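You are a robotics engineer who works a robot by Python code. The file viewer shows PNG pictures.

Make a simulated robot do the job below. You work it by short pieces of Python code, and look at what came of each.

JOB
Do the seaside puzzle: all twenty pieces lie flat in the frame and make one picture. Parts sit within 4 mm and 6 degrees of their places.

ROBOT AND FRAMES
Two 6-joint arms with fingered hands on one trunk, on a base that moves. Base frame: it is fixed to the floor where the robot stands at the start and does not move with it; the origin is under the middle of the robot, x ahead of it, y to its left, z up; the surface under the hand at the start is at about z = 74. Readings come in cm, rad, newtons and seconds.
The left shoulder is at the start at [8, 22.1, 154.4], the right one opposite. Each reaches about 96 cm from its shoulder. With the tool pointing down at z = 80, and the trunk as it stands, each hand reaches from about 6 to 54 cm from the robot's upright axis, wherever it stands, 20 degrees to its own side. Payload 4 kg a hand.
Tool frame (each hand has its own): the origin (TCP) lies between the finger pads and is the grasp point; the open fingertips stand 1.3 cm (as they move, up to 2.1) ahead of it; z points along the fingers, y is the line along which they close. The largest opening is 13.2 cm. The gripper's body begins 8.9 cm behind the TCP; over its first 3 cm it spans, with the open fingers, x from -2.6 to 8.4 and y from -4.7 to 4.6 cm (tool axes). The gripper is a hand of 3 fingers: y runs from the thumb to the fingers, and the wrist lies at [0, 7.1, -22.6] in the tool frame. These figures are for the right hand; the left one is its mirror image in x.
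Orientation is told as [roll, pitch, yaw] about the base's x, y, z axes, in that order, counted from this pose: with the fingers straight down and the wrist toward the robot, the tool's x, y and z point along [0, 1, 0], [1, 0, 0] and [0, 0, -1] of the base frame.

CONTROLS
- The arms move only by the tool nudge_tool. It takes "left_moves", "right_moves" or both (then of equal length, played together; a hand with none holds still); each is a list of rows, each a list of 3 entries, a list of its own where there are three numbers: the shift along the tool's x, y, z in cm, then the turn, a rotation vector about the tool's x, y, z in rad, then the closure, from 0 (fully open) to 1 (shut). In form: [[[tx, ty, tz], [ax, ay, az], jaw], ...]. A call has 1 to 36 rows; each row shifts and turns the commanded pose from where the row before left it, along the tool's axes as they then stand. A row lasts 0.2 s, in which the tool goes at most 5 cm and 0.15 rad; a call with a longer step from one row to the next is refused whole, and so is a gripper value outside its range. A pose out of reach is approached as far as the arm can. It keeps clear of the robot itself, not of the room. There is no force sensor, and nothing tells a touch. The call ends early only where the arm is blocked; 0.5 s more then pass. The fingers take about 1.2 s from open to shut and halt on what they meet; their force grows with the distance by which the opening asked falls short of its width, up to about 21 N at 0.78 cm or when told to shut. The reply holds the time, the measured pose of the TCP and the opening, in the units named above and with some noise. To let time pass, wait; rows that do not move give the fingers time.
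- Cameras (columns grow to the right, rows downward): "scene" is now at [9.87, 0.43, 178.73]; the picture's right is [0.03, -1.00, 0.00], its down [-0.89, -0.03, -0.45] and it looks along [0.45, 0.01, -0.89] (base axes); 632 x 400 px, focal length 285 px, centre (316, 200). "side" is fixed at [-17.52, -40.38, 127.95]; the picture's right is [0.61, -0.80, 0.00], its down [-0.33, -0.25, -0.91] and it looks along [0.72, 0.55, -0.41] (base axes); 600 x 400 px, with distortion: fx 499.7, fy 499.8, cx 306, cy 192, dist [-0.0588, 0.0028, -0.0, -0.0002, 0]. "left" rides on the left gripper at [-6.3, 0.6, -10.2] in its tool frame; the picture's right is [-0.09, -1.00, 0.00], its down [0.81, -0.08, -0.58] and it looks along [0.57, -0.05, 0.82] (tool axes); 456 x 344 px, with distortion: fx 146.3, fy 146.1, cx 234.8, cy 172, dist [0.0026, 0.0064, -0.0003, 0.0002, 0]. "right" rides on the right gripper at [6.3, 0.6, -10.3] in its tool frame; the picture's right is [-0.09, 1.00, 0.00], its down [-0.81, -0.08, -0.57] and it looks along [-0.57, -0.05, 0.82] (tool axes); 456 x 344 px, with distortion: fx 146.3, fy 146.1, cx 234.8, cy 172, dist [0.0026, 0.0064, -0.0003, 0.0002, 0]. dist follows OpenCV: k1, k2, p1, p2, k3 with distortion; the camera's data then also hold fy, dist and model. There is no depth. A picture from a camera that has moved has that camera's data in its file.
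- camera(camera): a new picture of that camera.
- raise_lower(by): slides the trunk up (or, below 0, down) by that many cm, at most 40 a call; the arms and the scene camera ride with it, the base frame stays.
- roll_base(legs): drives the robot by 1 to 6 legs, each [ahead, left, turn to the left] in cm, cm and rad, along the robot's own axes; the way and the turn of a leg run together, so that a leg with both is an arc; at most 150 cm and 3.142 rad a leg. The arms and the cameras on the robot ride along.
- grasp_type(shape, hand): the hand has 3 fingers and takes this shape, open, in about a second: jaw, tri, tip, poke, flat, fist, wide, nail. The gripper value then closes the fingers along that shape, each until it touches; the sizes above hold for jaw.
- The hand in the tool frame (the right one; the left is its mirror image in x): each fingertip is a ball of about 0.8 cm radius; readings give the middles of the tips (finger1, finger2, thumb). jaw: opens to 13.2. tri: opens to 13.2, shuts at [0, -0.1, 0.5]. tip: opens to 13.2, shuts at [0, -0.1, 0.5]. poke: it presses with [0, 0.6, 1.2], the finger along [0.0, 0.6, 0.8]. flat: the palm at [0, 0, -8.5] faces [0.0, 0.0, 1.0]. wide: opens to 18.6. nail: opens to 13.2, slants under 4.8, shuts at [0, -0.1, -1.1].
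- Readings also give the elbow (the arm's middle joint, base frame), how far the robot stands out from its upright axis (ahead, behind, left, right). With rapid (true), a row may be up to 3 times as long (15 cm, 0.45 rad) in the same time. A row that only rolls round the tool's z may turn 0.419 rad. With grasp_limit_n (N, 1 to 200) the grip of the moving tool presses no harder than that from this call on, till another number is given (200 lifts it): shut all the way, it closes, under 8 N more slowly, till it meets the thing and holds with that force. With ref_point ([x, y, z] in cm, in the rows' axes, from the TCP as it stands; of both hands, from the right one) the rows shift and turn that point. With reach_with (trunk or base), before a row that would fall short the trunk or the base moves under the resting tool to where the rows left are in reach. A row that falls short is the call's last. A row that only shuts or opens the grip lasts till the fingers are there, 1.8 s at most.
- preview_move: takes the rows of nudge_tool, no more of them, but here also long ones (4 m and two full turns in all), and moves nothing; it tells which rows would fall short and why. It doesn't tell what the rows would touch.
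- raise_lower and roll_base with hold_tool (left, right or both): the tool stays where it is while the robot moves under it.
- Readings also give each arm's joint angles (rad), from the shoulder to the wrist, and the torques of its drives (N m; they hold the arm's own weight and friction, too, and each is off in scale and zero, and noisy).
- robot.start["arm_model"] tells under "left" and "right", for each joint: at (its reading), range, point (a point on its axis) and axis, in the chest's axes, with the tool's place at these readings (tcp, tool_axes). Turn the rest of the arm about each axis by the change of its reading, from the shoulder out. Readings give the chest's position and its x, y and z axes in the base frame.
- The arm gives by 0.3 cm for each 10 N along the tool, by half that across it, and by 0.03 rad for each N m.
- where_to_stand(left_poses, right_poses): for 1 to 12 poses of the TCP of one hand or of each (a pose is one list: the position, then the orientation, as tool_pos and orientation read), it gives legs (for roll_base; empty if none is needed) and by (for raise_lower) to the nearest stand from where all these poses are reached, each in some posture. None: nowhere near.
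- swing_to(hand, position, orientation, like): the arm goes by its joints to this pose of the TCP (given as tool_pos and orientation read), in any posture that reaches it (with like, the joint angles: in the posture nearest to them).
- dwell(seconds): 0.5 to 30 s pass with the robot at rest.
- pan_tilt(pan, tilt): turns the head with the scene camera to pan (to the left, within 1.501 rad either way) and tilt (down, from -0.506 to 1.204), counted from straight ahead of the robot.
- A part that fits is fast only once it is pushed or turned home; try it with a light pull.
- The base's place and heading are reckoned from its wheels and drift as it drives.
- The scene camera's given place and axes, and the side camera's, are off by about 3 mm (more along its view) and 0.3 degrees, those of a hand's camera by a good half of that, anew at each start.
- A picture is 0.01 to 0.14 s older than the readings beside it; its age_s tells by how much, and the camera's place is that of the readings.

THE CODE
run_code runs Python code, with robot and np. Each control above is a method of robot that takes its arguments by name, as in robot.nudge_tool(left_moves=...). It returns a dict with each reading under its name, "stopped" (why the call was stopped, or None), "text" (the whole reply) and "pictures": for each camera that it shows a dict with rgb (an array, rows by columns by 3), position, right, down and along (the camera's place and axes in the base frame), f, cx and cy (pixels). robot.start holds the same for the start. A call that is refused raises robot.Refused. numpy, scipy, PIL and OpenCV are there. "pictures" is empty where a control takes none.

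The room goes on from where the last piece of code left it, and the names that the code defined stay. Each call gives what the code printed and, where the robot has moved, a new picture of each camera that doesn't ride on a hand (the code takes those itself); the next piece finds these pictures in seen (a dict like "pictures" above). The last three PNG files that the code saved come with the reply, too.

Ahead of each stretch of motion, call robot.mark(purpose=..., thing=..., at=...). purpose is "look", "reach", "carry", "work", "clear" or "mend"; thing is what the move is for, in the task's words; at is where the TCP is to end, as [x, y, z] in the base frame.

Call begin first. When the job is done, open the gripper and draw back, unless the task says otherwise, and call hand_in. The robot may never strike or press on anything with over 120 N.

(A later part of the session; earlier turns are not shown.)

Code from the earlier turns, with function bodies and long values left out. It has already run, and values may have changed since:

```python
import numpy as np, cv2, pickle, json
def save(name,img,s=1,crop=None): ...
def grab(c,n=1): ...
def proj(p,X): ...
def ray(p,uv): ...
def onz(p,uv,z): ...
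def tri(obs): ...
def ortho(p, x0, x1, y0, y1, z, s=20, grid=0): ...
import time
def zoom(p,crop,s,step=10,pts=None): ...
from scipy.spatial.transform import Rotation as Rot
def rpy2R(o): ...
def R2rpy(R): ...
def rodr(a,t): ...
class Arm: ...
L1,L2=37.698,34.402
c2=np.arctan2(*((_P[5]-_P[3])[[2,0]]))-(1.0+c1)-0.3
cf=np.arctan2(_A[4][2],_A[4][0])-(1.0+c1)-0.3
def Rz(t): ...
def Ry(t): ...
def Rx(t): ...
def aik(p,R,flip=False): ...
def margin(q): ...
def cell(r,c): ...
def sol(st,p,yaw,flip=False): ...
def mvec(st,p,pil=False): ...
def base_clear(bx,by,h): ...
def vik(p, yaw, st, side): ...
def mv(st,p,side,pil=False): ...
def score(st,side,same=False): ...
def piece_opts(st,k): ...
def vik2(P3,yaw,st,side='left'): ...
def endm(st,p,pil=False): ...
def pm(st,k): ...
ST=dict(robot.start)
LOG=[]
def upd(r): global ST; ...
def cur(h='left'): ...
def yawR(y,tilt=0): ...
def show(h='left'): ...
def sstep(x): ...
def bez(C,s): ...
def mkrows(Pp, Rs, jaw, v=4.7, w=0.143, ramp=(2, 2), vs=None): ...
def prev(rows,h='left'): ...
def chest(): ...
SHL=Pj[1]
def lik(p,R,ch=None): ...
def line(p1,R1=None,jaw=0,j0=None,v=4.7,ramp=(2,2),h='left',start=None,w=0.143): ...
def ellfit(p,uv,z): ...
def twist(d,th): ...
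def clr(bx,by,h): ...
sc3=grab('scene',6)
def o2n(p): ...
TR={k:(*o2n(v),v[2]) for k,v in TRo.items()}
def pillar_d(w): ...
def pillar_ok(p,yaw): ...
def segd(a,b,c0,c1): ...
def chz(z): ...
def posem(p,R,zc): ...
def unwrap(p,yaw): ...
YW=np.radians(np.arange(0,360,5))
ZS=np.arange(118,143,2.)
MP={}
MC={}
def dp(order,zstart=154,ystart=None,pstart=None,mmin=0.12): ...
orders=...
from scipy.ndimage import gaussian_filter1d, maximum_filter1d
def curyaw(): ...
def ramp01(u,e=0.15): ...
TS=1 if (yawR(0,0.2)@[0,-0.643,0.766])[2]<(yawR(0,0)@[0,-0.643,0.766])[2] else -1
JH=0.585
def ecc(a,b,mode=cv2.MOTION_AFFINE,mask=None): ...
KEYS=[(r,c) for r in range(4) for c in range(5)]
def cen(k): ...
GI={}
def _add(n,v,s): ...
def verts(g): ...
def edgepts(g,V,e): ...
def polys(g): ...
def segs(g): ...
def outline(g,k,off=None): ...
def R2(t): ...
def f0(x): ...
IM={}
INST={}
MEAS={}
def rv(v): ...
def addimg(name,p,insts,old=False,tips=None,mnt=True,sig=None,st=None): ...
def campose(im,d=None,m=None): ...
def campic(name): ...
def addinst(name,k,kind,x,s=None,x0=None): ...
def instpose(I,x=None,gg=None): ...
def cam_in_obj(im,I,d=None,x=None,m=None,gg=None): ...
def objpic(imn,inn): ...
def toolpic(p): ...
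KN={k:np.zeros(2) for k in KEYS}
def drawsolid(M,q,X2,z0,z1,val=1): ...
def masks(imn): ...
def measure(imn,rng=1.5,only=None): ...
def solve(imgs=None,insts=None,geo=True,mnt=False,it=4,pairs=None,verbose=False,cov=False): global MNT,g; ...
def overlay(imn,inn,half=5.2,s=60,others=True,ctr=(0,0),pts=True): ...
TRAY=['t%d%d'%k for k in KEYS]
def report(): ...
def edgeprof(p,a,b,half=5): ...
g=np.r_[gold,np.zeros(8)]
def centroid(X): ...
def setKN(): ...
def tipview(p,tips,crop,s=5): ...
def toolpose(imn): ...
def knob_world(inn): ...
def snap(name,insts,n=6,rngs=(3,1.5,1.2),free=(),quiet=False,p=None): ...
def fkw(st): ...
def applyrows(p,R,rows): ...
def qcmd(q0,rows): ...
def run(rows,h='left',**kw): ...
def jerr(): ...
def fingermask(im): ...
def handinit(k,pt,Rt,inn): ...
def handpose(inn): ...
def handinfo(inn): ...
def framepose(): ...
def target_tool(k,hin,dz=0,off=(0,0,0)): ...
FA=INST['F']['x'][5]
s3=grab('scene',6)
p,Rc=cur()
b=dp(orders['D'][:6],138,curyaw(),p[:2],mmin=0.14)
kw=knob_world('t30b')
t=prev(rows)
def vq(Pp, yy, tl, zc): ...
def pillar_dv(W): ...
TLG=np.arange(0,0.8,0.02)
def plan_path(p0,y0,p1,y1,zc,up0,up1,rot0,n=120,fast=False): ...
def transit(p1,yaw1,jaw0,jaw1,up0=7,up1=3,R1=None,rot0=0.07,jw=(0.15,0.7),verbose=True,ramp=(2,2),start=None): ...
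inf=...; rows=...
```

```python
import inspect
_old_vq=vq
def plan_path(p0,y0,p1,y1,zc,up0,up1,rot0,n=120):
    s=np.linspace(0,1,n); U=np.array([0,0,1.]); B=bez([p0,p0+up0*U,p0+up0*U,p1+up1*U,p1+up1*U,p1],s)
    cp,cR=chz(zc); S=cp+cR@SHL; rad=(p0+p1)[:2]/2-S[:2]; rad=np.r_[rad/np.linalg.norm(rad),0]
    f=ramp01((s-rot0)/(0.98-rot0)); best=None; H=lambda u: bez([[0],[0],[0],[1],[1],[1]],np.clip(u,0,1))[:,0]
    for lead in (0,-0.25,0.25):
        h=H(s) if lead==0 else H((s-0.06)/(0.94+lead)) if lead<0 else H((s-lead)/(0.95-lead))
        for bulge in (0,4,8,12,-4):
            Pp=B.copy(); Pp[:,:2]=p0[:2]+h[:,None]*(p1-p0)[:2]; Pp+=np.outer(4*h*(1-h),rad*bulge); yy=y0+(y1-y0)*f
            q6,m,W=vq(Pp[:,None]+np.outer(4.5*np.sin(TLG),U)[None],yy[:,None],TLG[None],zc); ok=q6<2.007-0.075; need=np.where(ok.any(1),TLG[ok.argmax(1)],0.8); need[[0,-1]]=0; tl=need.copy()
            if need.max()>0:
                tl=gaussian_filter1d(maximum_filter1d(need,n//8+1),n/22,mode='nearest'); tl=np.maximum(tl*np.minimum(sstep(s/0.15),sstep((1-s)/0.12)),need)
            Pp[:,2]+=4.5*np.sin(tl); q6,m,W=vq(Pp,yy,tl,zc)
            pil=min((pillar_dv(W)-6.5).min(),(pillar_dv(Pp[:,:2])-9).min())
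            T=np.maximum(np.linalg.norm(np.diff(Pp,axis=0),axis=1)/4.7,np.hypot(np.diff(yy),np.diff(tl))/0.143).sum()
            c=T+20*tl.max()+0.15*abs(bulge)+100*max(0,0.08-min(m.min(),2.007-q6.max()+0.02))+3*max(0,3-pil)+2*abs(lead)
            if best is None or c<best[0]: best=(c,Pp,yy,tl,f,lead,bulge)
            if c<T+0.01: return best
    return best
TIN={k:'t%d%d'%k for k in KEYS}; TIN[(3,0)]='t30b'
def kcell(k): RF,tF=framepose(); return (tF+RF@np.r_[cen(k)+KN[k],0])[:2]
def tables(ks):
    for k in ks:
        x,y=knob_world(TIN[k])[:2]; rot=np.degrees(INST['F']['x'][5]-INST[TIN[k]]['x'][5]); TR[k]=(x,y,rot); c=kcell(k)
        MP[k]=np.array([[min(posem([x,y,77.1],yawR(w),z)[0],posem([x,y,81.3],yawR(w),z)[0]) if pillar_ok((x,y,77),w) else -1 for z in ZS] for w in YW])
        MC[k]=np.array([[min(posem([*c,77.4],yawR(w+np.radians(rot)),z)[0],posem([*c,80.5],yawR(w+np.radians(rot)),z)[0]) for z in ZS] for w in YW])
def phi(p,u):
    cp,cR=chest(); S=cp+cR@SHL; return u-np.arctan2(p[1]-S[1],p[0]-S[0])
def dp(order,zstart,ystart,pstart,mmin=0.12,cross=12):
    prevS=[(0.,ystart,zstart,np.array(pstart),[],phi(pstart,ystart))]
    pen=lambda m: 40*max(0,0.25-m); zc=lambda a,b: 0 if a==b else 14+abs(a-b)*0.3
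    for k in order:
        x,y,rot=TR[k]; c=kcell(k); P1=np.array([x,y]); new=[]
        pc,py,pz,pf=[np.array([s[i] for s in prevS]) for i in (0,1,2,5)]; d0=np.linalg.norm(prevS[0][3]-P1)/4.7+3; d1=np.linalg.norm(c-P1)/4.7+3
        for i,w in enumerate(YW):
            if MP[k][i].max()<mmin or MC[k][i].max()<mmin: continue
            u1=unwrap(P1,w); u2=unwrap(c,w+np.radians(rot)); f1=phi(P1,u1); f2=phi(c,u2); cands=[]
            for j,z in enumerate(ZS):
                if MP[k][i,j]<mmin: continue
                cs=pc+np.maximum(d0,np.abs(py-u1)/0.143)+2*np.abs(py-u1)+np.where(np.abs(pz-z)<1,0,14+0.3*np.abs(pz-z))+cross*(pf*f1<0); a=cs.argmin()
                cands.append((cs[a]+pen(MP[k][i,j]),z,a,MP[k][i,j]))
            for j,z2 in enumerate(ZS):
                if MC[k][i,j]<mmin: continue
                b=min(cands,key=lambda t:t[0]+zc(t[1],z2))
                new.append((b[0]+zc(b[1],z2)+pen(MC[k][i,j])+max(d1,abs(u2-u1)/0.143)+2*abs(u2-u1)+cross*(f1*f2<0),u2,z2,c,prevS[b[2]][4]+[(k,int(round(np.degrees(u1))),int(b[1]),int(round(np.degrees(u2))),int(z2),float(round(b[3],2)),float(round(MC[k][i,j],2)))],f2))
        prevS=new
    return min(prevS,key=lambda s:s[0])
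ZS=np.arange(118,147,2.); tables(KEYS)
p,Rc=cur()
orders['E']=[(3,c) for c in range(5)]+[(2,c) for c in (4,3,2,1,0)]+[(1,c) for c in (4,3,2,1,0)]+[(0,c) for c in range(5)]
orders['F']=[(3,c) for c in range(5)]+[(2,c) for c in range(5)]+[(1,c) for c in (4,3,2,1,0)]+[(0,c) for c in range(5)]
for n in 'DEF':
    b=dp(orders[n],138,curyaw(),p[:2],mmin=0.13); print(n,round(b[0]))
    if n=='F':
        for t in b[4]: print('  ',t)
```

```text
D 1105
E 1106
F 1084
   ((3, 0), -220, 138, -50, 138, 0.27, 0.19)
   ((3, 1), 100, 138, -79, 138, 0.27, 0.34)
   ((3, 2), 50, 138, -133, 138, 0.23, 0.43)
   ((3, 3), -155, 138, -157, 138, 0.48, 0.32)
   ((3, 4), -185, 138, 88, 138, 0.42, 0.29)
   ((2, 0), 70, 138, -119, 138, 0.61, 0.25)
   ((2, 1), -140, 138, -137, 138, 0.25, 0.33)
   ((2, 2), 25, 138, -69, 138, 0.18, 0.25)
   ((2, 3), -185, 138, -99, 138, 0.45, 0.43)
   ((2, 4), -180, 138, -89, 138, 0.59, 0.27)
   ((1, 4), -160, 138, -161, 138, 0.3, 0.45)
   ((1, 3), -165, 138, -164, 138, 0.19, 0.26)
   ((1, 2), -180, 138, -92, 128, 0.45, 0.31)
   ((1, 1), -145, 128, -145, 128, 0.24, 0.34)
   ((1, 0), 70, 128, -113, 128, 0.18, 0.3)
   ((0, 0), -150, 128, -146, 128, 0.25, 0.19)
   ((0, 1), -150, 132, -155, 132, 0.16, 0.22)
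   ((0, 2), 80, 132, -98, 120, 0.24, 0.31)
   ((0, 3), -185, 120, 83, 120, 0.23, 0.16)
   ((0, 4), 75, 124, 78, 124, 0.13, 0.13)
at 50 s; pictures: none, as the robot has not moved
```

```python
def go(rows,inf=None,**kw):
    assert inf is None or inf['ok'],inf
    assert len(rows)<=36 or True
    t=robot.preview_move(left_moves=rows[:36])['text']
    assert t.startswith('every'),t
    return run(rows,**kw)
robot.mark(purpose='mend',thing='bottom-left corner piece, missed by the first grip',at=[float(kw[0]),float(kw[1]),77.1])
rows,inf=transit([kw[0],kw[1],81.3],np.radians(-218),1,JH,up0=1,up1=4,rot0=0)
r=go(rows,inf); show()
pt,Rt=snap('G30e',TRAY,free=['t30b'],rngs=(4,2,1.2)); print(INST['t30b']['x'].round(3))
sd_=solve(geo=True,mnt=True,verbose=True,cov=True); report(); setKN()
save('a.png',overlay('G30e','t30b',half=6,s=60))
```

```text
transit: 23 rows, yaw -56->-218, tilt 0.00 lead 0.00 bulge 0, margin 0.14, jump 0.08, pillar 9.8, z 83.6..85.1
t 55.2 left [62.1, -7.31, 80.97] [0.0, -0.004, 2.485] open 5.42 q [0.335, 0.314, 0.0, 1.367, -0.286, -1.04, -2.688] chest [8.61, 43.33, 138.18]
G30e n 251 med r 0.015 d [0.037 0.073 0.196 0.001 0.    0.   ] tool [62.18 -7.38 81.16] [-3.0000e-04 -1.9000e-03  2.4839e+00]
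[61.298 -7.295  0.    -0.    -0.    -3.112]
n 2457 median |z| 0.41 last step 0.0019
{'W': 30.867, 'H': 23.147, 'gap': 0.144, 'w0': 0.681, 'w1': 0.488, 'h1': 0.301, 'w2': 0.767, 'h2': 0.722, 'w3': 0.458, 'h3': 1.198, 'FW': 31.161, 'FH': 23.267, 'rim': 2.004, 'hr': 0.776, 'zt': 75.214, 'zf': 75.606, 'zp': 0.0, 'be0': 0.02, 'be1': 0.257, 'be2': 0.185, 'be3': 0.032, 'be4': -0.188, 'be5': -0.103, 'be6': -0.046, 'be7': 0.126}
mount [-0.0704 -0.0609 -0.3171 -0.0023 -0.0004  0.0006]
at 55 s; pictures: scene, side, a.png
```

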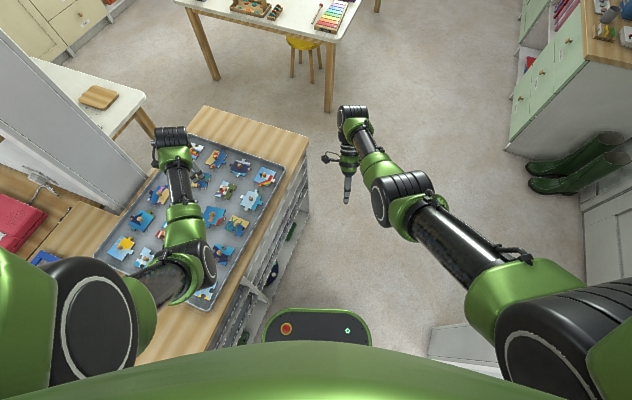

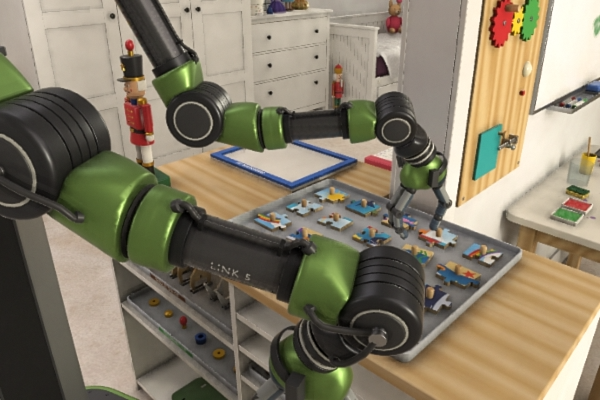

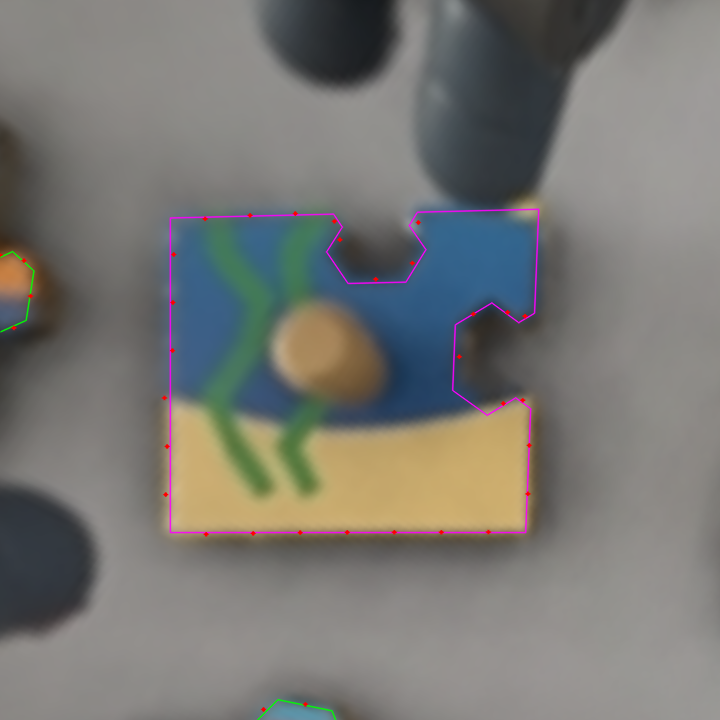

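```python
for a,im in IM.items():
    if im['s'][0]<0.1: im['s']=np.array([.12,.12,.1,.003,.003,.003])
s2=open('vis.py').read().replace("s=np.array([.08,.08,.06,.003,.003,.003])","s=np.array([.12,.12,.1,.003,.003,.003])"); open('vis.py','w').write(s2)
_fm=fingermask; exec(s2); fingermask=_fm
pt,Rt=toolpose('G30e'); kw=knob_world('t30b')
KG=np.array([0,0.25,1.8])
R1=yawR(R2rpy(Rt)[2]); p1=kw-R1@KG
rows=line(p1,R1,0.76,JH,v=1.3,ramp=(1,2),start=(pt,Rt)); print(len(rows),p1)
r=run(rows); jerr(); print(ST['left_fingertips'])
pt,Rt=snap('G30f',TRAY); kt=Rt.T@(kw-pt); print('knob in tool',kt)
if abs(kt[2]-1.8)<0.13 and np.hypot(kt[0],kt[1]-0.25)<0.4:
    r=run([[[0,0,0],[0,0,0],0.83],[[0,0,0],[0,0,0],1.0]],grasp_limit_n=8); show(); print(ST['left_fingertips'],ST['left_joint torques'])
    Gd=grab('left',6); sdg=grab('side',6); save('a.png',np.hstack([zoom(IM['G30f']['p'],(180,100,290,210),6,50),zoom(Gd,(180,100,290,210),6,50)])); save('b.png',zoom(sdg,(385,205,455,275),10,10))
```

```text
5 [61.73087597 -7.5792528  77.0136374 ]
   cmd dq [-0.0101  0.0047 -0.1271 -0.0325  0.1157  0.056 ] err [ 0.0011  0.0043 -0.0039  0.0005 -0.0007  0.002 ] chest dz 0.00
[[-1.19, 2.3, 0.51], [1.24, 2.38, 0.45], [-0.02, -2.23, 0.32]]
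G30f n 175 med r 0.013 d [ 0.054  0.078 -0.015  0.001  0.001 -0.002] tool [61.78 -7.63 77.06] [ 2.1000e-03 -1.3000e-03  2.4851e+00]
knob in tool [-0.01204192  0.31538357  1.84394522]
t 59.0 left [61.8, -7.66, 76.91] [0.0, -0.002, 2.487] open 0.38 q [0.326, 0.323, 0.0, 1.237, -0.318, -0.927, -2.63] chest [8.6, 43.32, 138.18]
[[-1.23, 0.68, 0.56], [1.17, 1.06, 0.51], [-0.02, -0.98, 0.28]] [-0.39, 14.19, -0.14, 7.74, -0.26, 0.45, -0.01]
at 59 s; pictures: scene, side, a.png, b.png
```

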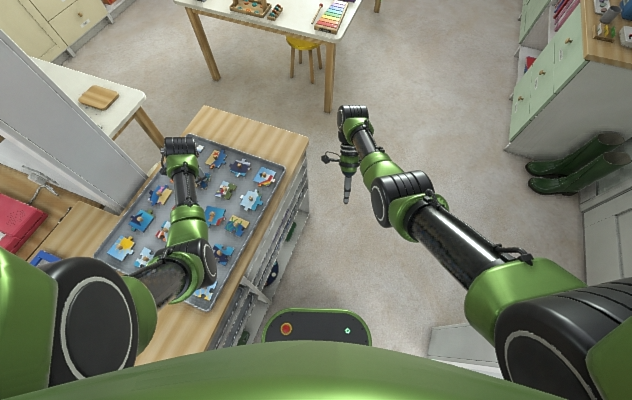

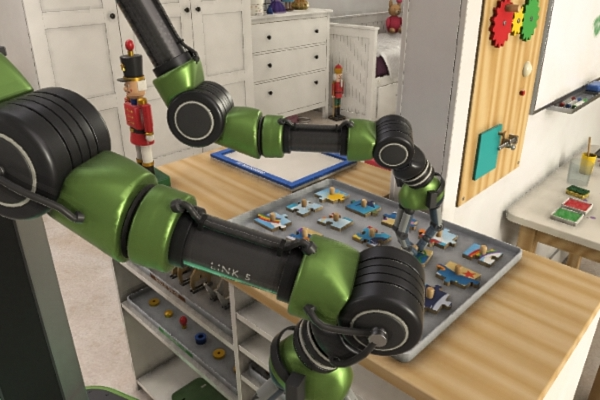

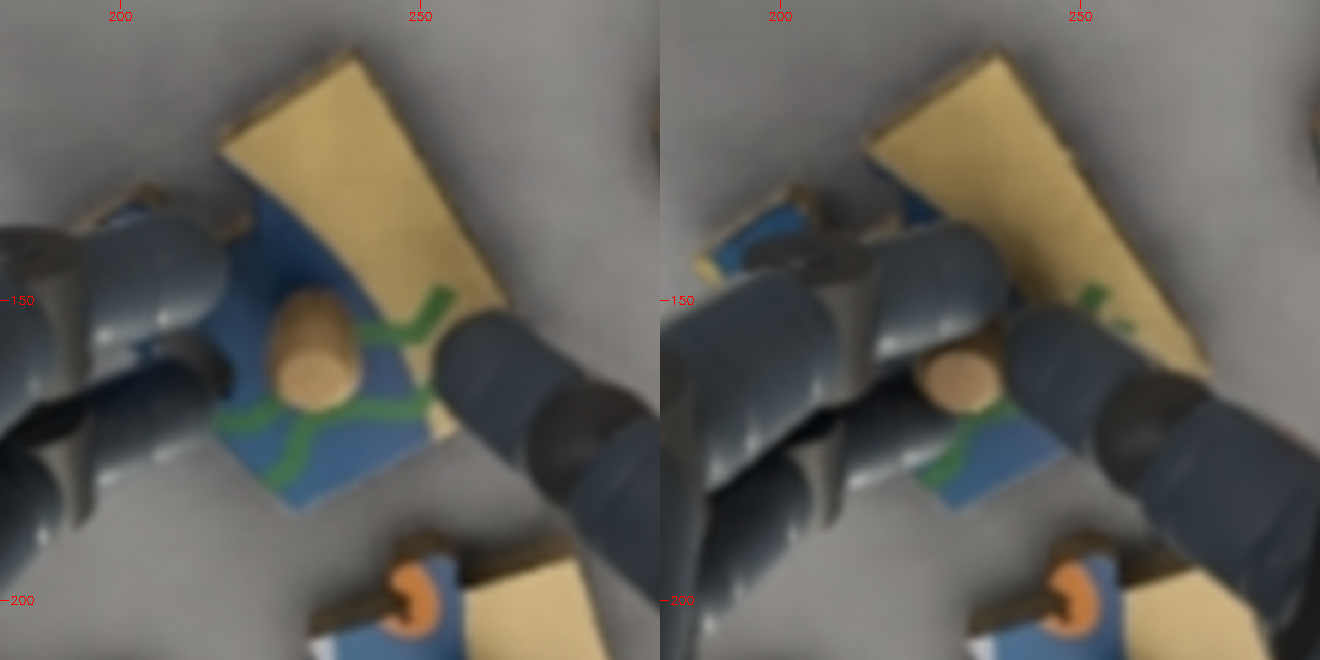

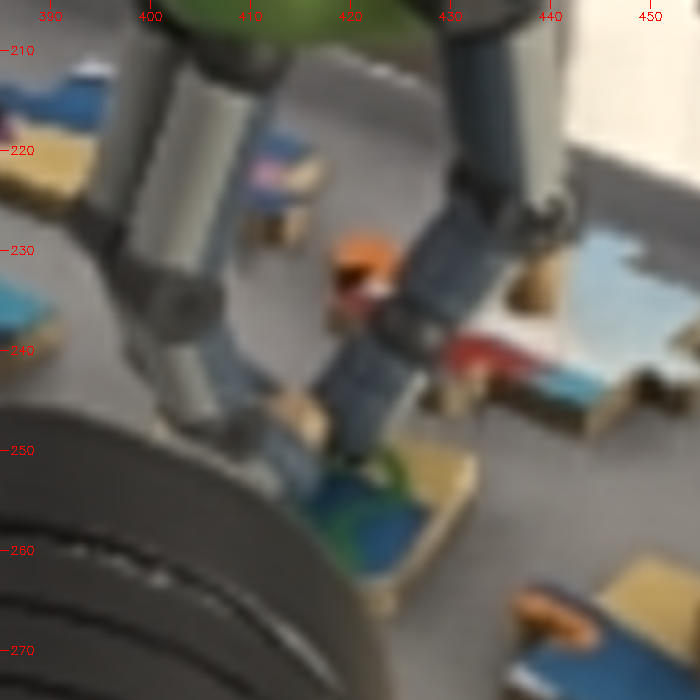

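```python
x=handinit((3,0),pt,Rt,'t30b'); addinst('h30',(3,0),'hand',x,s=[1,1,.06,.015,.015,1]); TRAY.remove('t30b')
pt2,Rt2=snap('G30g',TRAY+['h30'],p=Gd,rngs=(4,2,1.2,1.2),free=['h30']); print(handinfo('h30'))
robot.mark(purpose='carry',thing='bottom-left corner piece to its place in the frame',at=[82.7,60.2,77.5])
r=run([[[0,0,-d],[0,0,0],1.0] for d in (0.3,0.6,0.6)]); show(); print(ST['left_fingertips'])
addinst('h30b',(3,0),'hand',INST['h30']['x'],s=[1,1,.15,.05,.05,1])
snap('G30h',TRAY+['h30b'],rngs=(4,2,1.2,1.2),free=['h30b']); print(handinfo('h30b'))
save('a.png',np.hstack([zoom(Gd,(180,100,290,210),6,50),zoom(IM['G30h']['p'],(180,100,290,210),6,50)]))
```

```text
G30g n 183 med r 0.013 d [ 0.056  0.068 -0.009  0.001  0.001 -0.002] tool [61.78 -7.63 77.07] [ 1.9000e-03 -1.0000e-03  2.4847e+00]
knob in tool [0.   0.44 1.85] tilt(deg) [-0.1  0.1] yaw 40.9
t 60.2 left [61.76, -7.6, 78.38] [0.0, -0.002, 2.487] open 0.32 q [0.326, 0.318, 0.0, 1.286, -0.309, -0.969, -2.648] chest [8.6, 43.33, 138.18]
[[-1.16, 0.59, 0.53], [1.17, 1.06, 0.51], [-0.03, -0.94, 0.31]]
G30h n 194 med r 0.012 d [ 0.022  0.025  0.015 -0.    -0.    -0.001] tool [61.79 -7.6  78.55] [ 2.1000e-03 -6.0000e-04  2.4845e+00]
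knob in tool [0.02 0.43 1.89] tilt(deg) [-0.1  0.6] yaw 41.7
at 60 s; pictures: scene, side, a.png
```

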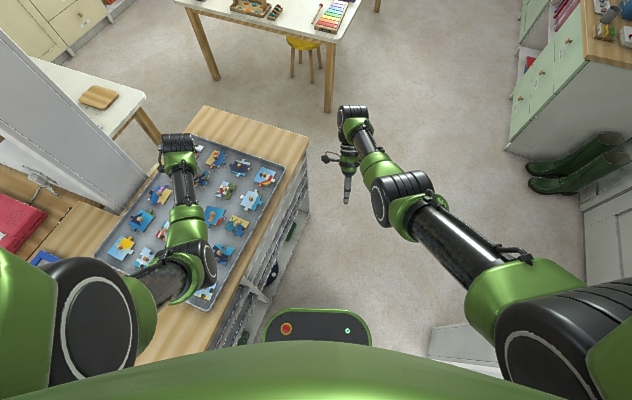

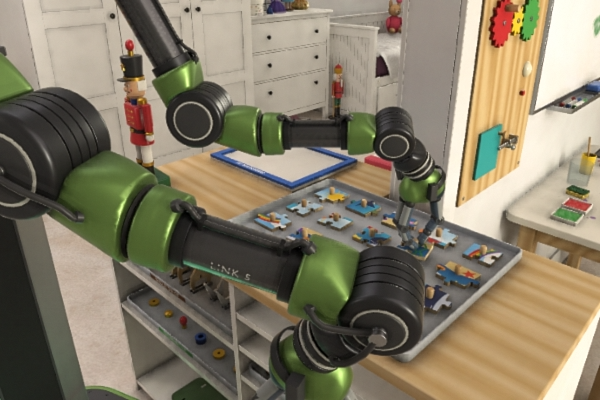

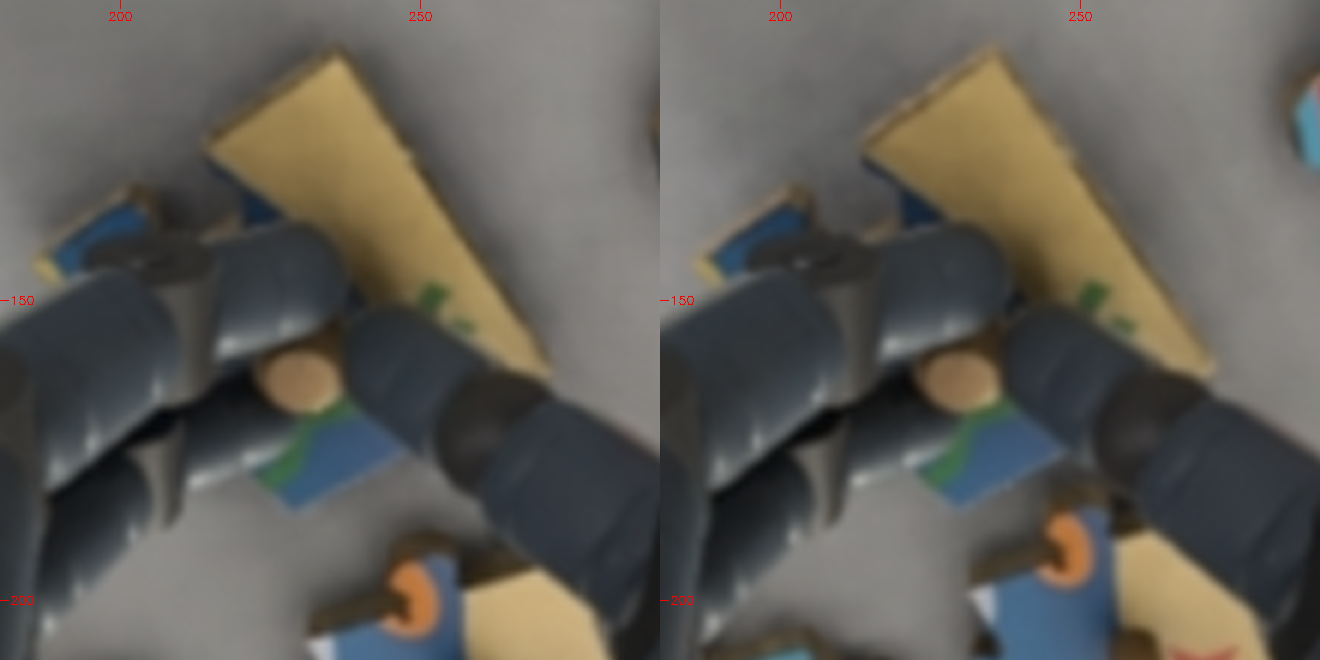

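```python
p1,R1=target_tool((3,0),'h30b',2.6); print(p1,R2rpy(R1))
rows,inf=transit(p1,R2rpy(R1)[2],1,1,up0=6,up1=5,R1=R1,rot0=0.03); r=go(rows,inf); show(); print(ST['left_fingertips'])
addinst('h30c',(3,0),'hand',INST['h30b']['x'],s=[1,1,.06,.02,.02,1])
pt,Rt=snap('P30b',['F','h30c'],rngs=(5,3,1.5,1.2),free=['h30c']); print(handinfo('h30c'))
def piece_err(k,hin,pt,Rt):
    Rh,th=handpose(hin); RF,tF=framepose(); Rp=RF.T@Rt@Rh; tp=RF.T@(pt+Rt@th-tF)-np.r_[cen(k),0]
    return tp,Rot.from_matrix(Rp).as_rotvec()
print(piece_err((3,0),'h30c',pt,Rt))
save('a.png',np.hstack([zoom(IM['P30b']['p'],(160,70,320,230),4,50),overlay('P30b','F',half=8,s=40,ctr=(-7,11))]))
```

```text
[82.2009328  60.62703268 80.08676535] [ 0.0021135  -0.01115512 -0.87865017]
transit: 24 rows, yaw -218->-50, tilt 0.00 lead 0.00 bulge 0, margin 0.19, jump 0.08, pillar 9.7, z 81.9..84.4
t 65.5 left [82.5, 60.41, 80.3] [0.005, -0.009, -0.885] open 0.34 q [1.649, 0.552, 0.0, 0.977, -0.639, -1.791, -1.213] chest [8.68, 43.64, 138.29]
[[-1.16, 0.59, 0.53], [1.17, 1.06, 0.51], [-0.03, -0.94, 0.31]]
P30b n 36 med r 0.014 d [ 0.066 -0.01  -0.038 -0.001  0.002  0.003] tool [82.38 60.51 80.35] [ 0.008  -0.0069 -0.8875]
knob in tool [-0.03  0.53  1.89] tilt(deg) [-0.1  0.7] yaw 43.0
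(array([ 0.24142943, -0.17896727,  2.85489308]), array([8.04344412e-03, 4.50900954e-05, 1.47308007e-02]))
at 66 s; pictures: scene, side, a.png
```

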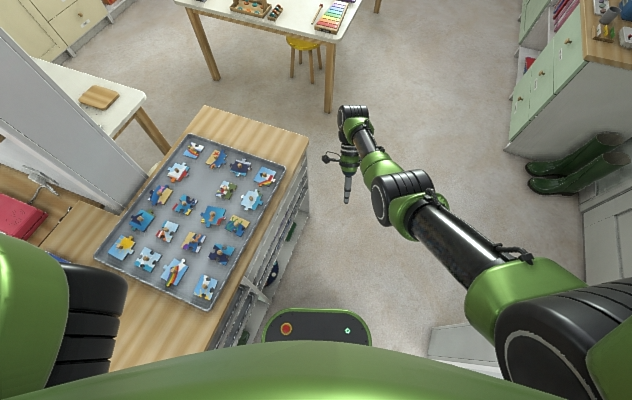

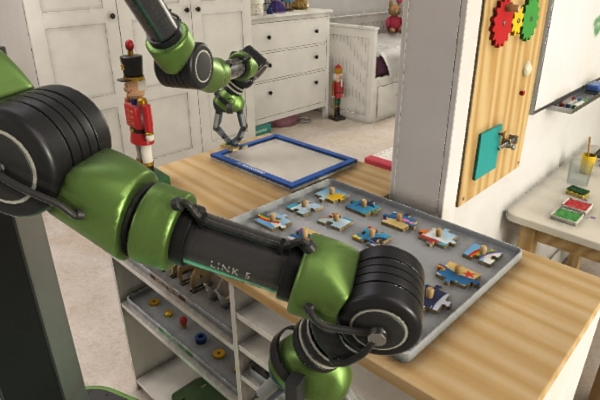

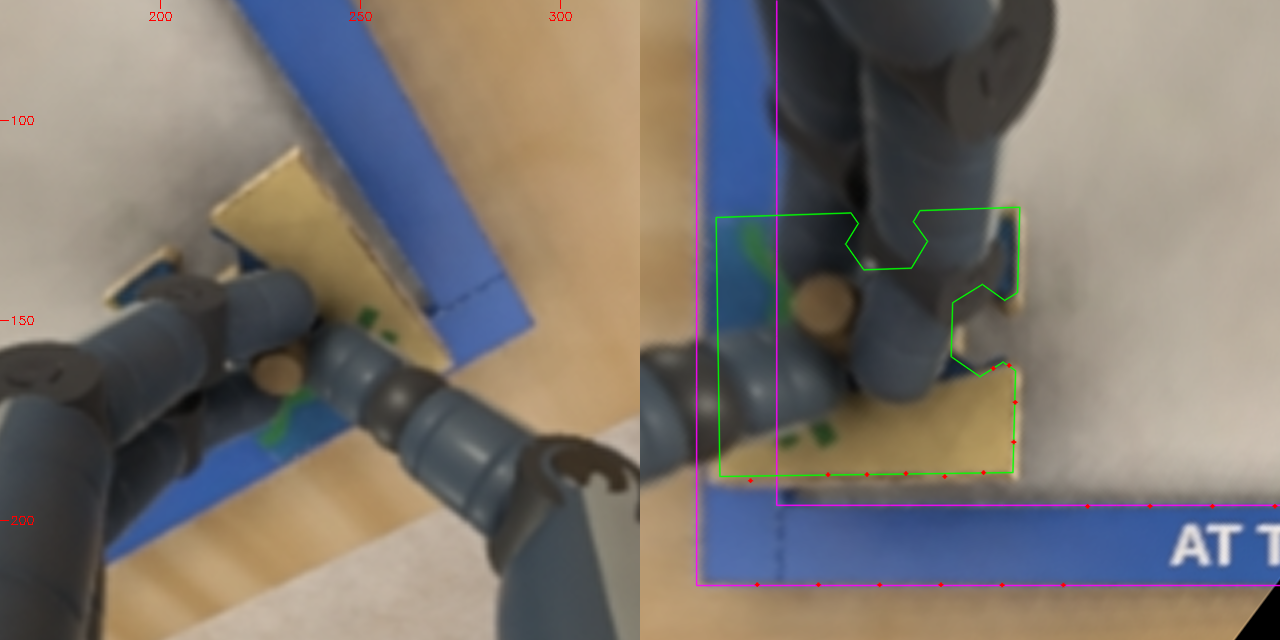

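```python
s2=open('vis.py').read()
s2=s2.replace("if k=='F': m_=int((L-1.5)/1.5); fs=0.75+(np.arange(m_)+.5)*(L-1.5)/m_; hs=0.6; off=0","if k=='F': m_=int((L-0.6)/0.8); fs=0.3+(np.arange(m_)+.5)*(L-0.6)/m_; hs=0.3; off=0")
s2=s2.replace("def solve(imgs=None,insts=None,geo=True,mnt=False,it=4,pairs=None,verbose=False,cov=False):","def solve(imgs=None,insts=None,geo=True,mnt=False,it=4,pairs=None,verbose=False,cov=False,tex=()):")
s2=s2.replace("        for (a,b) in prs:\n            m=MEAS[(a,b)];","        for (a,b),m in [(k,MEAS[k]) for k in prs]+[(k,TEXM[k]) for k in tex]:\n           ")
s2=s2.replace("X=C+D*lam[:,None]; E=Q[si]-P[si]; L=np.hypot(*E.T); e=E/L[:,None]; nn=np.c_[e[:,1],-e[:,0]]\n            isp=I['k']!='F'; r=((X[:,:2]-P[si])*nn).sum(1)+isp*g[2]/2-m['ft']@g[-8:]; m['r']=r",
"""X=C+D*lam[:,None]
            if si is None: nn=m['n']; r=((X[:,:2]-m['P'])*nn).sum(1)
            else:
                E=Q[si]-P[si]; L=np.hypot(*E.T); e=E/L[:,None]; nn=np.c_[e[:,1],-e[:,0]]
                isp=I['k']!='F'; r=((X[:,:2]-P[si])*nn).sum(1)+isp*g[2]/2-m['ft']@g[-8:]
            m['r']=r""")
s2=s2.replace("wt=1/m['sig']**2/","wt=m.get('w',1)/m['sig']**2/")
s2=s2[:s2.index("def fingermask")]+s2[s2.index("def drawsolid"):]
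s2+=r'''
TS_=16; TH_=4.5
_ax=TH_-(np.arange(int(2*TH_*TS_))+.5)/TS_; TGRID=np.stack(np.broadcast_arrays(_ax[:,None],_ax[None,:],np.array(0.)),-1)
def texortho(imn,inn,MM=None):
    im=IM[imn]; q=objpic(imn,inn); k=INST[inn]['k']
    if MM is None: M,Hm=masks(imn); MM=M if INST[inn]['kind']=='hand' else M|Hm
    if ((TGRID[::8,::8]-q['position'])@q['along']).min()<2: return None
    uv=proj(q,TGRID).astype(np.float32); I=cv2.remap(im['f32'],uv[...,0],uv[...,1],cv2.INTER_CUBIC)@YC.T
    MM=MM.copy(); MM[:3]=1;MM[-3:]=1;MM[:,:3]=1;MM[:,-3:]=1
    bad=cv2.remap(MM,uv[...,0],uv[...,1],cv2.INTER_NEAREST,borderValue=1)
    u=proj(q,[[0,0,0],[.1,0,0],[0,.1,0]]); sv=np.linalg.svd((u[1:]-u[0])*10)[1]
    ins=np.zeros(bad.shape,np.uint8); cv2.fillPoly(ins,[np.round(((TH_-outline(g,k))[:,::-1]*TS_-0.5)*16).astype(np.int32)],1,cv2.LINE_8,4)
    ok=(cv2.distanceTransform(ins,cv2.DIST_L2,3)>TS_*(0.05+1.9/sv[1]))&(bad==0)&(np.hypot(*(TGRID[...,:2]-KN[k]).transpose(2,0,1))>0.85)
    return I.astype(np.float32),ok,sv
def texmeasure(imn,only=None,sr=3):
    im=IM[imn]; M,Hm=masks(imn); p=im['p']; K=np.array([[p['f'],0,p['cx']],[0,p['fy'],p['cy']],[0,0,1]]); h=6
    yy,xx=np.mgrid[-h:h+1,-h:h+1]; w0=np.exp(-(xx**2+yy**2)/(2*4.0**2))
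    for n in im['insts']:
        k=INST[n]['k']
        if only is not None and n not in only: continue
        TEXM.pop((imn,n),None)
        if k not in REF or REF[k][0]==imn: continue
        t=texortho(imn,n,M if INST[n]['kind']=='hand' else M|Hm)
        if t is None or t[1].sum()<200 or t[2][1]<4.5: continue
        I,ok,sv=t; Rf,okr,svr=texortho(*REF[k]); a,b=0.85*TS_/np.sqrt(sv.prod()),0.85*TS_/np.sqrt(svr.prod())
        I=cv2.GaussianBlur(I,(0,0),np.sqrt(max(b*b-a*a,0)+0.3)); Rf=cv2.GaussianBlur(Rf,(0,0),np.sqrt(max(a*a-b*b,0)+0.3))
        gy,gx=np.gradient(Rf,axis=(0,1)); ok=ok&okr; G2=((gx**2+gy**2).sum(2))*ok; out=[]; q=objpic(imn,n)
        for r0 in range(h+5,len(I)-h-5,8):
            for c0 in range(h+5,len(I)-h-5,8):
                sl=np.s_[r0-h:r0+h+1,c0-h:c0+h+1]; w=w0*ok[sl]
                if w.sum()<0.5*w0.sum() or G2[r0-3:r0+4,c0-3:c0+4].max()<22: continue
                ref=Rf[sl]; sw=np.sqrt(w)[...,None]; Z=np.zeros_like(ref); Z1=Z.copy(); Z1[...,1]=1; Z2=Z.copy(); Z2[...,2]=1
                A=np.stack([-gy[sl],-gx[sl],ref,ref*xx[...,None]/h,ref*yy[...,None]/h,Z1,Z2],-1); A=(A*sw[...,None]).reshape(-1,7)
                lam=np.array([8,8,1,1.5e4,1.5e4,8,8.]); N=A.T@A+np.diag(lam); Ni=np.linalg.inv(N); d=np.zeros(2)
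                for it in range(5):
                    ob=cv2.getRectSubPix(I,(2*h+1,2*h+1),(float(c0+d[1]),float(r0+d[0]))); y=(ob*sw).ravel(); co=Ni@(A.T@y)
                    if co[2]<0.3: break
                    d=d+co[:2]/co[2]
                    if np.abs(d).max()>sr+2: break
                else:
                    e2=((A@co-y)**2).sum()/w.sum(); ev,U=np.linalg.eigh(Ni[:2,:2]); X=TGRID[r0,c0,:2]
                    if np.abs(co[:2]).max()>0.25: continue
                    uv=proj(q,np.r_[X-d/TS_,0])
                    for j in range(2):
                        s_=np.sqrt(ev[j]*(e2+4)*14)/co[2]/TS_
                        if s_<0.035 and ev[j]<25*ev[0]: out.append((X,U[:,j],uv,np.hypot(s_,0.13/np.sqrt(sv.prod()))))
        if len(out)>=2:
            uv=np.array([o[2] for o in out]); nr=np.c_[cv2.undistortPoints(uv.reshape(-1,1,2),K,np.array(p['dist'],float)).reshape(-1,2),np.ones(len(uv))]
            TEXM[(imn,n)]=dict(si=None,bot=np.zeros(len(out)),P=np.array([o[0] for o in out]),n=np.array([o[1] for o in out]),ray=nr,uv=uv,sig=np.array([o[3] for o in out]))
'''
open('vis.py','w').write(s2); TEXM={}; REF={}; exec(s2)
REF[(3,0)]=('G30e','t30b')
def fit(name,free,only=None,cam=True,rngs=(1.5,1.2),tex=True,cov=False):
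    for rng in rngs:
        measure(name,rng,only)
        if tex: texmeasure(name,only)
        for k,m in MEAS.items():
            if k[0]==name and INST[k[1]]['kind']=='hand' and 'F' in IM[name]['insts']: m['w']=0.25
        sel=lambda D:[k for k in D if k[0]==name and (only is None or k[1] in only)]
        c=solve(imgs=[name] if cam else [],insts=list(free),geo=False,pairs=sel(MEAS),tex=sel(TEXM) if tex else (),it=3,cov=True)
    return c
t0=time.time()
for a,b in (('G30g','h30'),('G30h','h30b'),('P30b','h30c')):
    INST[b]['s']=np.array([1,1,.05,.012,.012,1]); INST[b]['x0']=INST['h30']['x0'].copy()
    c=fit(a,[b],only=[b],cam=False,rngs=(1.5,1.2,1.2)); m=TEXM.get((a,b)); print(handinfo(b),c[b].round(3),len(m['r']),np.abs(m['r']).mean().round(3),np.median(m['sig']).round(3))
print(time.time()-t0)
c=fit('P30b',[],only=['F'],rngs=(4,2,1.2)); print(c['P30b'].round(3),IM['P30b']['d'].round(3))
o=overlay('P30b','h30c',s=70)
for X,n in zip(m['P'],m['n']): u=(5.2-X[::-1])*70; cv2.line(o,tuple((u-n[::-1]*8).astype(int).tolist()),tuple((u+n[::-1]*8).astype(int).tolist()),(0,255,255),1)
save('a.png',np.hstack([o,overlay('P30b','F',half=10.4,s=35,ctr=(-5,9))]))
```

```text
knob in tool [0.   0.44 1.84] tilt(deg) [-0.1  0.2] yaw 40.7 [0.024 0.029 0.047 0.012 0.012 0.01 ] 5 0.015 0.026
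knob in tool [0.   0.42 1.85] tilt(deg) [-0.1  0.2] yaw 41.4 [0.024 0.031 0.047 0.012 0.012 0.01 ] 5 0.011 0.026
knob in tool [0.03 0.42 1.84] tilt(deg) [-0.1  0.1] yaw 42.5 [0.038 0.042 0.049 0.012 0.012 0.019] 6 0.013 0.026
0.6399304866790771
[0.028 0.06  0.054 0.002 0.002 0.002] [ 0.09   0.057 -0.021 -0.001  0.003  0.004]
at 66 s; pictures: a.png
```

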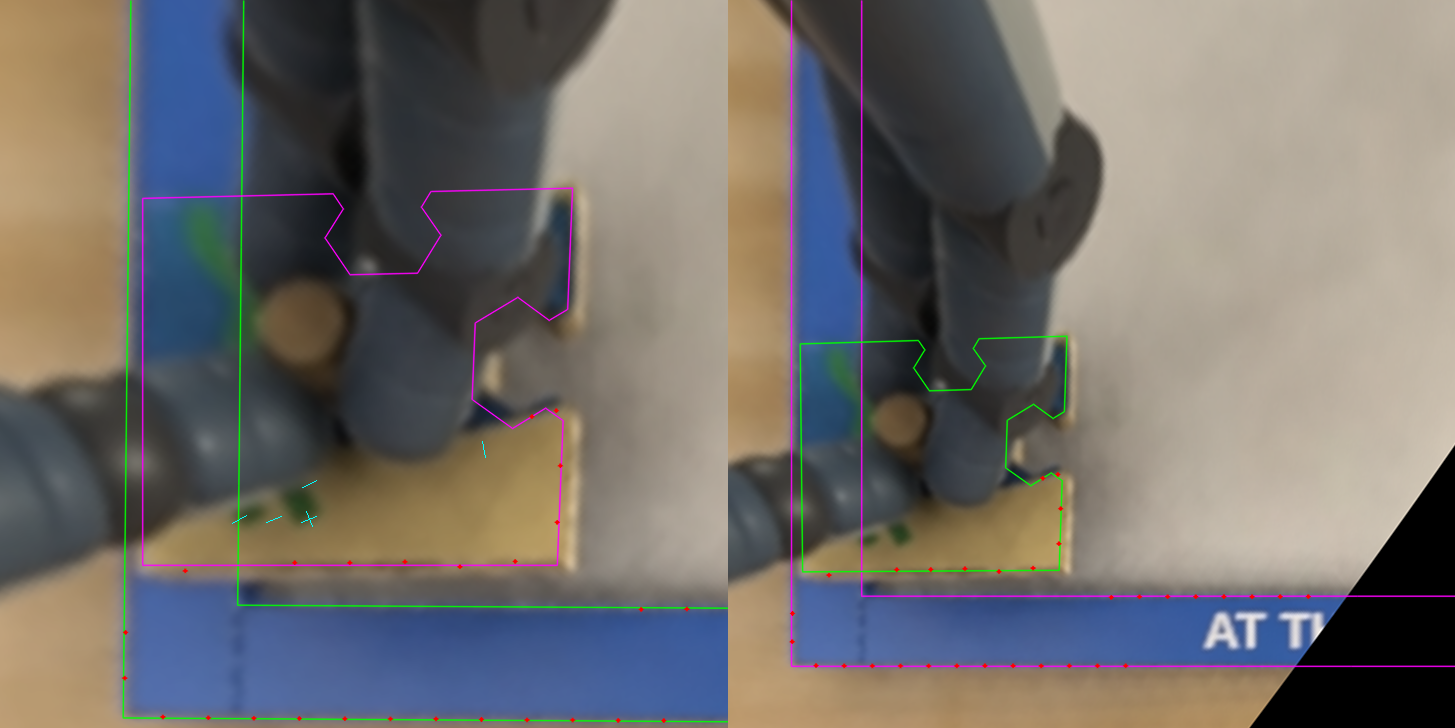

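```python
INST['h30c']['x0']=INST['h30b']['x'].copy(); INST['h30c']['s']=np.array([.025,.025,.03,.008,.008,.014])
fit('P30b',['h30c'],only=['h30c'],cam=False); print(handinfo('h30c'))
solve(geo=True,mnt=False,verbose=True); report(); setKN(); fit('P30b',[],only=['F'])
def walloff(k,gapw=0.16):
    da=(g[GI['FH']]-g[1])/2+g[2]/2-gapw; db=(g[GI['FW']]-g[0])/2+g[2]/2-gapw
    return np.array([-da,db,0])
OFF=walloff((3,0)); print('off',OFF)
pt,Rt=toolpose('P30b'); print(piece_err((3,0),'h30c',pt,Rt))
p1,R1=target_tool((3,0),'h30c',1.15,OFF)
rows=line(p1,R1,1.0,v=0.6,ramp=(1,1),start=(pt,Rt)); r=run(rows); jerr(); print(len(rows),ST['left_fingertips'])
pt,Rt=snap('P30c',['F','h30c'],rngs=(3,1.5,1.2)); fit('P30c',[],only=['F']); pt,Rt=toolpose('P30c'); print(piece_err((3,0),'h30c',pt,Rt))
save('a.png',np.hstack([zoom(IM['P30c']['p'],(160,70,320,230),4,50),overlay('P30c','F',half=5.34,s=60,ctr=(-9,12.5))]))
```

```text
knob in tool [0.01 0.43 1.84] tilt(deg) [-0.1  0.2] yaw 41.7
n 3070 median |z| 0.40 last step 0.0023
{'W': 30.844, 'H': 23.101, 'gap': 0.142, 'w0': 0.682, 'w1': 0.486, 'h1': 0.302, 'w2': 0.769, 'h2': 0.722, 'w3': 0.46, 'h3': 1.198, 'FW': 31.069, 'FH': 23.192, 'rim': 1.978, 'hr': 0.79, 'zt': 75.239, 'zf': 75.714, 'zp': 0.0, 'be0': 0.015, 'be1': 0.273, 'be2': 0.219, 'be3': 0.035, 'be4': -0.242, 'be5': -0.101, 'be6': 0.003, 'be7': 0.175}
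mount [-0.0704 -0.0609 -0.3171 -0.0023 -0.0004  0.0006]
off [0.04358948 0.0241836  0.        ]
(array([ 0.23388583, -0.00574697,  2.81731526]), array([ 0.00199043, -0.00733384, -0.01070888]))
   cmd dq [ 0.0017  0.0156 -0.0762  0.0074  0.0374  0.0396] err [ 0.0003 -0.0036  0.0082  0.0016 -0.0024  0.0054] chest dz 0.00
4 [[-1.16, 0.59, 0.53], [1.17, 1.06, 0.51], [-0.03, -0.94, 0.31]]
P30c n 63 med r 0.006 d [-0.103 -0.036  0.042 -0.001 -0.001 -0.001] tool [82.16 60.63 78.78] [ 0.0081 -0.0057 -0.874 ]
(array([0.03234417, 0.06435865, 1.22512117]), array([ 0.0029955 , -0.00593246,  0.00397683]))
at 67 s; pictures: scene, side, a.png
```

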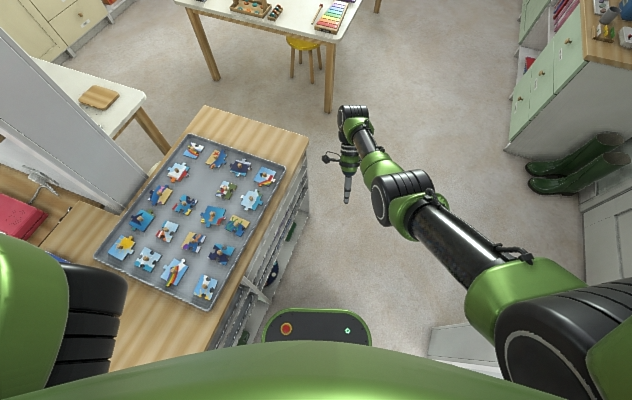

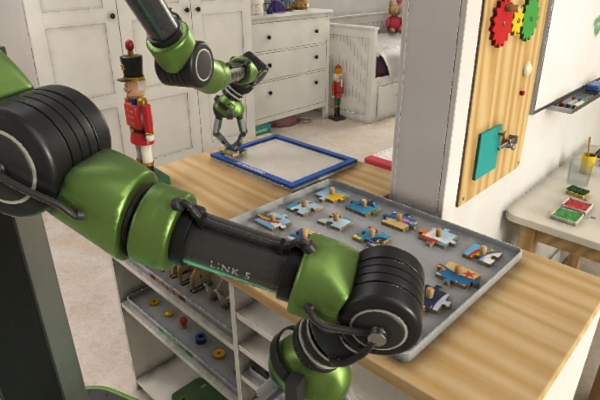

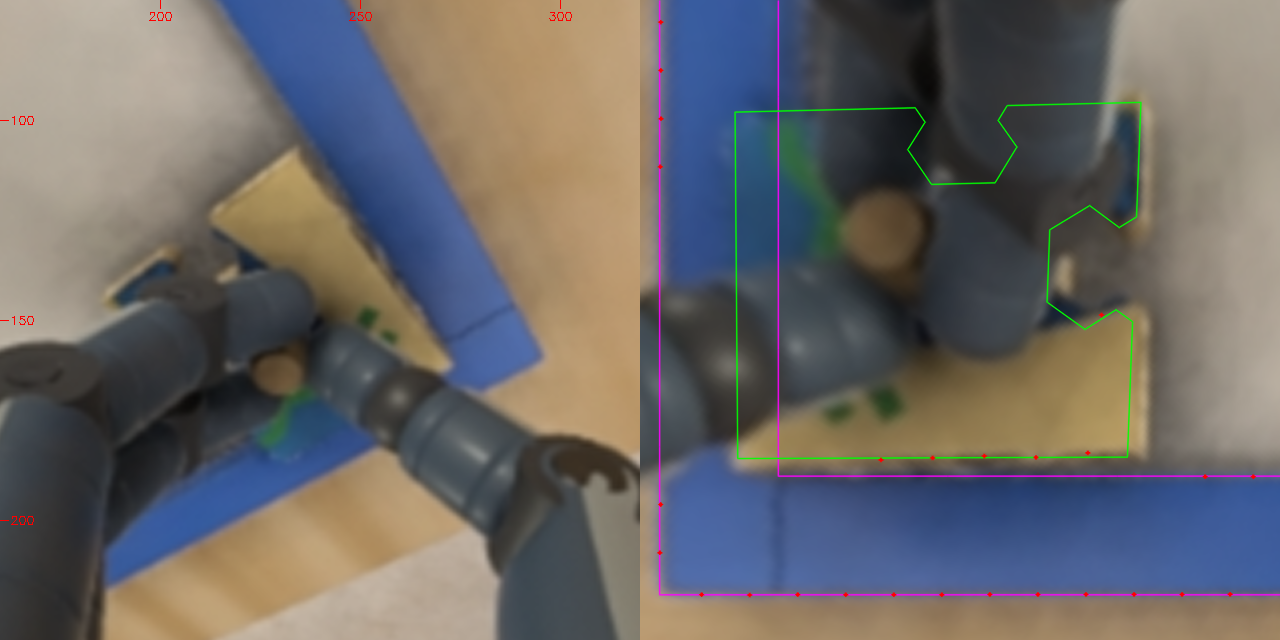

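```python
p1,R1=target_tool((3,0),'h30c',-0.03,OFF)
rows=line(p1,R1,1.0,v=0.45,ramp=(1,1),start=(pt,Rt)); r=run(rows); jerr(); print(len(rows),ST['left_fingertips'],ST['left_joint torques'])
addinst('h30d',(3,0),'hand',INST['h30c']['x'],s=[.1,.1,.1,.03,.03,.05])
snap('P30d',['F','h30d'],rngs=(3,1.5)); fit('P30d',[],only=['F']); fit('P30d',['h30d'],only=['h30d'],cam=False); pt,Rt=toolpose('P30d'); print(piece_err((3,0),'h30c',pt,Rt)); print(handinfo('h30d'))
save('a.png',np.hstack([zoom(IM['P30d']['p'],(160,70,320,230),4,50),overlay('P30d','F',half=5.34,s=60,ctr=(-9,12.5))]))
```

```text
cmd dq [-0.0009  0.0182 -0.069   0.0038  0.0375  0.0237] err [ 0.0029  0.0028 -0.006   0.0012  0.0045 -0.0037] chest dz 0.00
4 [[-1.16, 0.59, 0.53], [1.17, 1.06, 0.51], [-0.03, -0.94, 0.31]] [0.12, 17.54, -0.21, 6.51, -0.47, -0.09, 0.09]
P30d n 68 med r 0.007 d [-0.046 -0.015 -0.06   0.001  0.001 -0.   ] tool [82.23 60.56 77.55] [-0.0034 -0.0053 -0.8807]
(array([ 0.08708143, -0.00409067, -0.01007412]), array([-0.00535105,  0.00200977, -0.00273909]))
knob in tool [0.01 0.46 1.83] tilt(deg) [-0.1  0.4] yaw 43.0
at 68 s; pictures: scene, side, a.png
```

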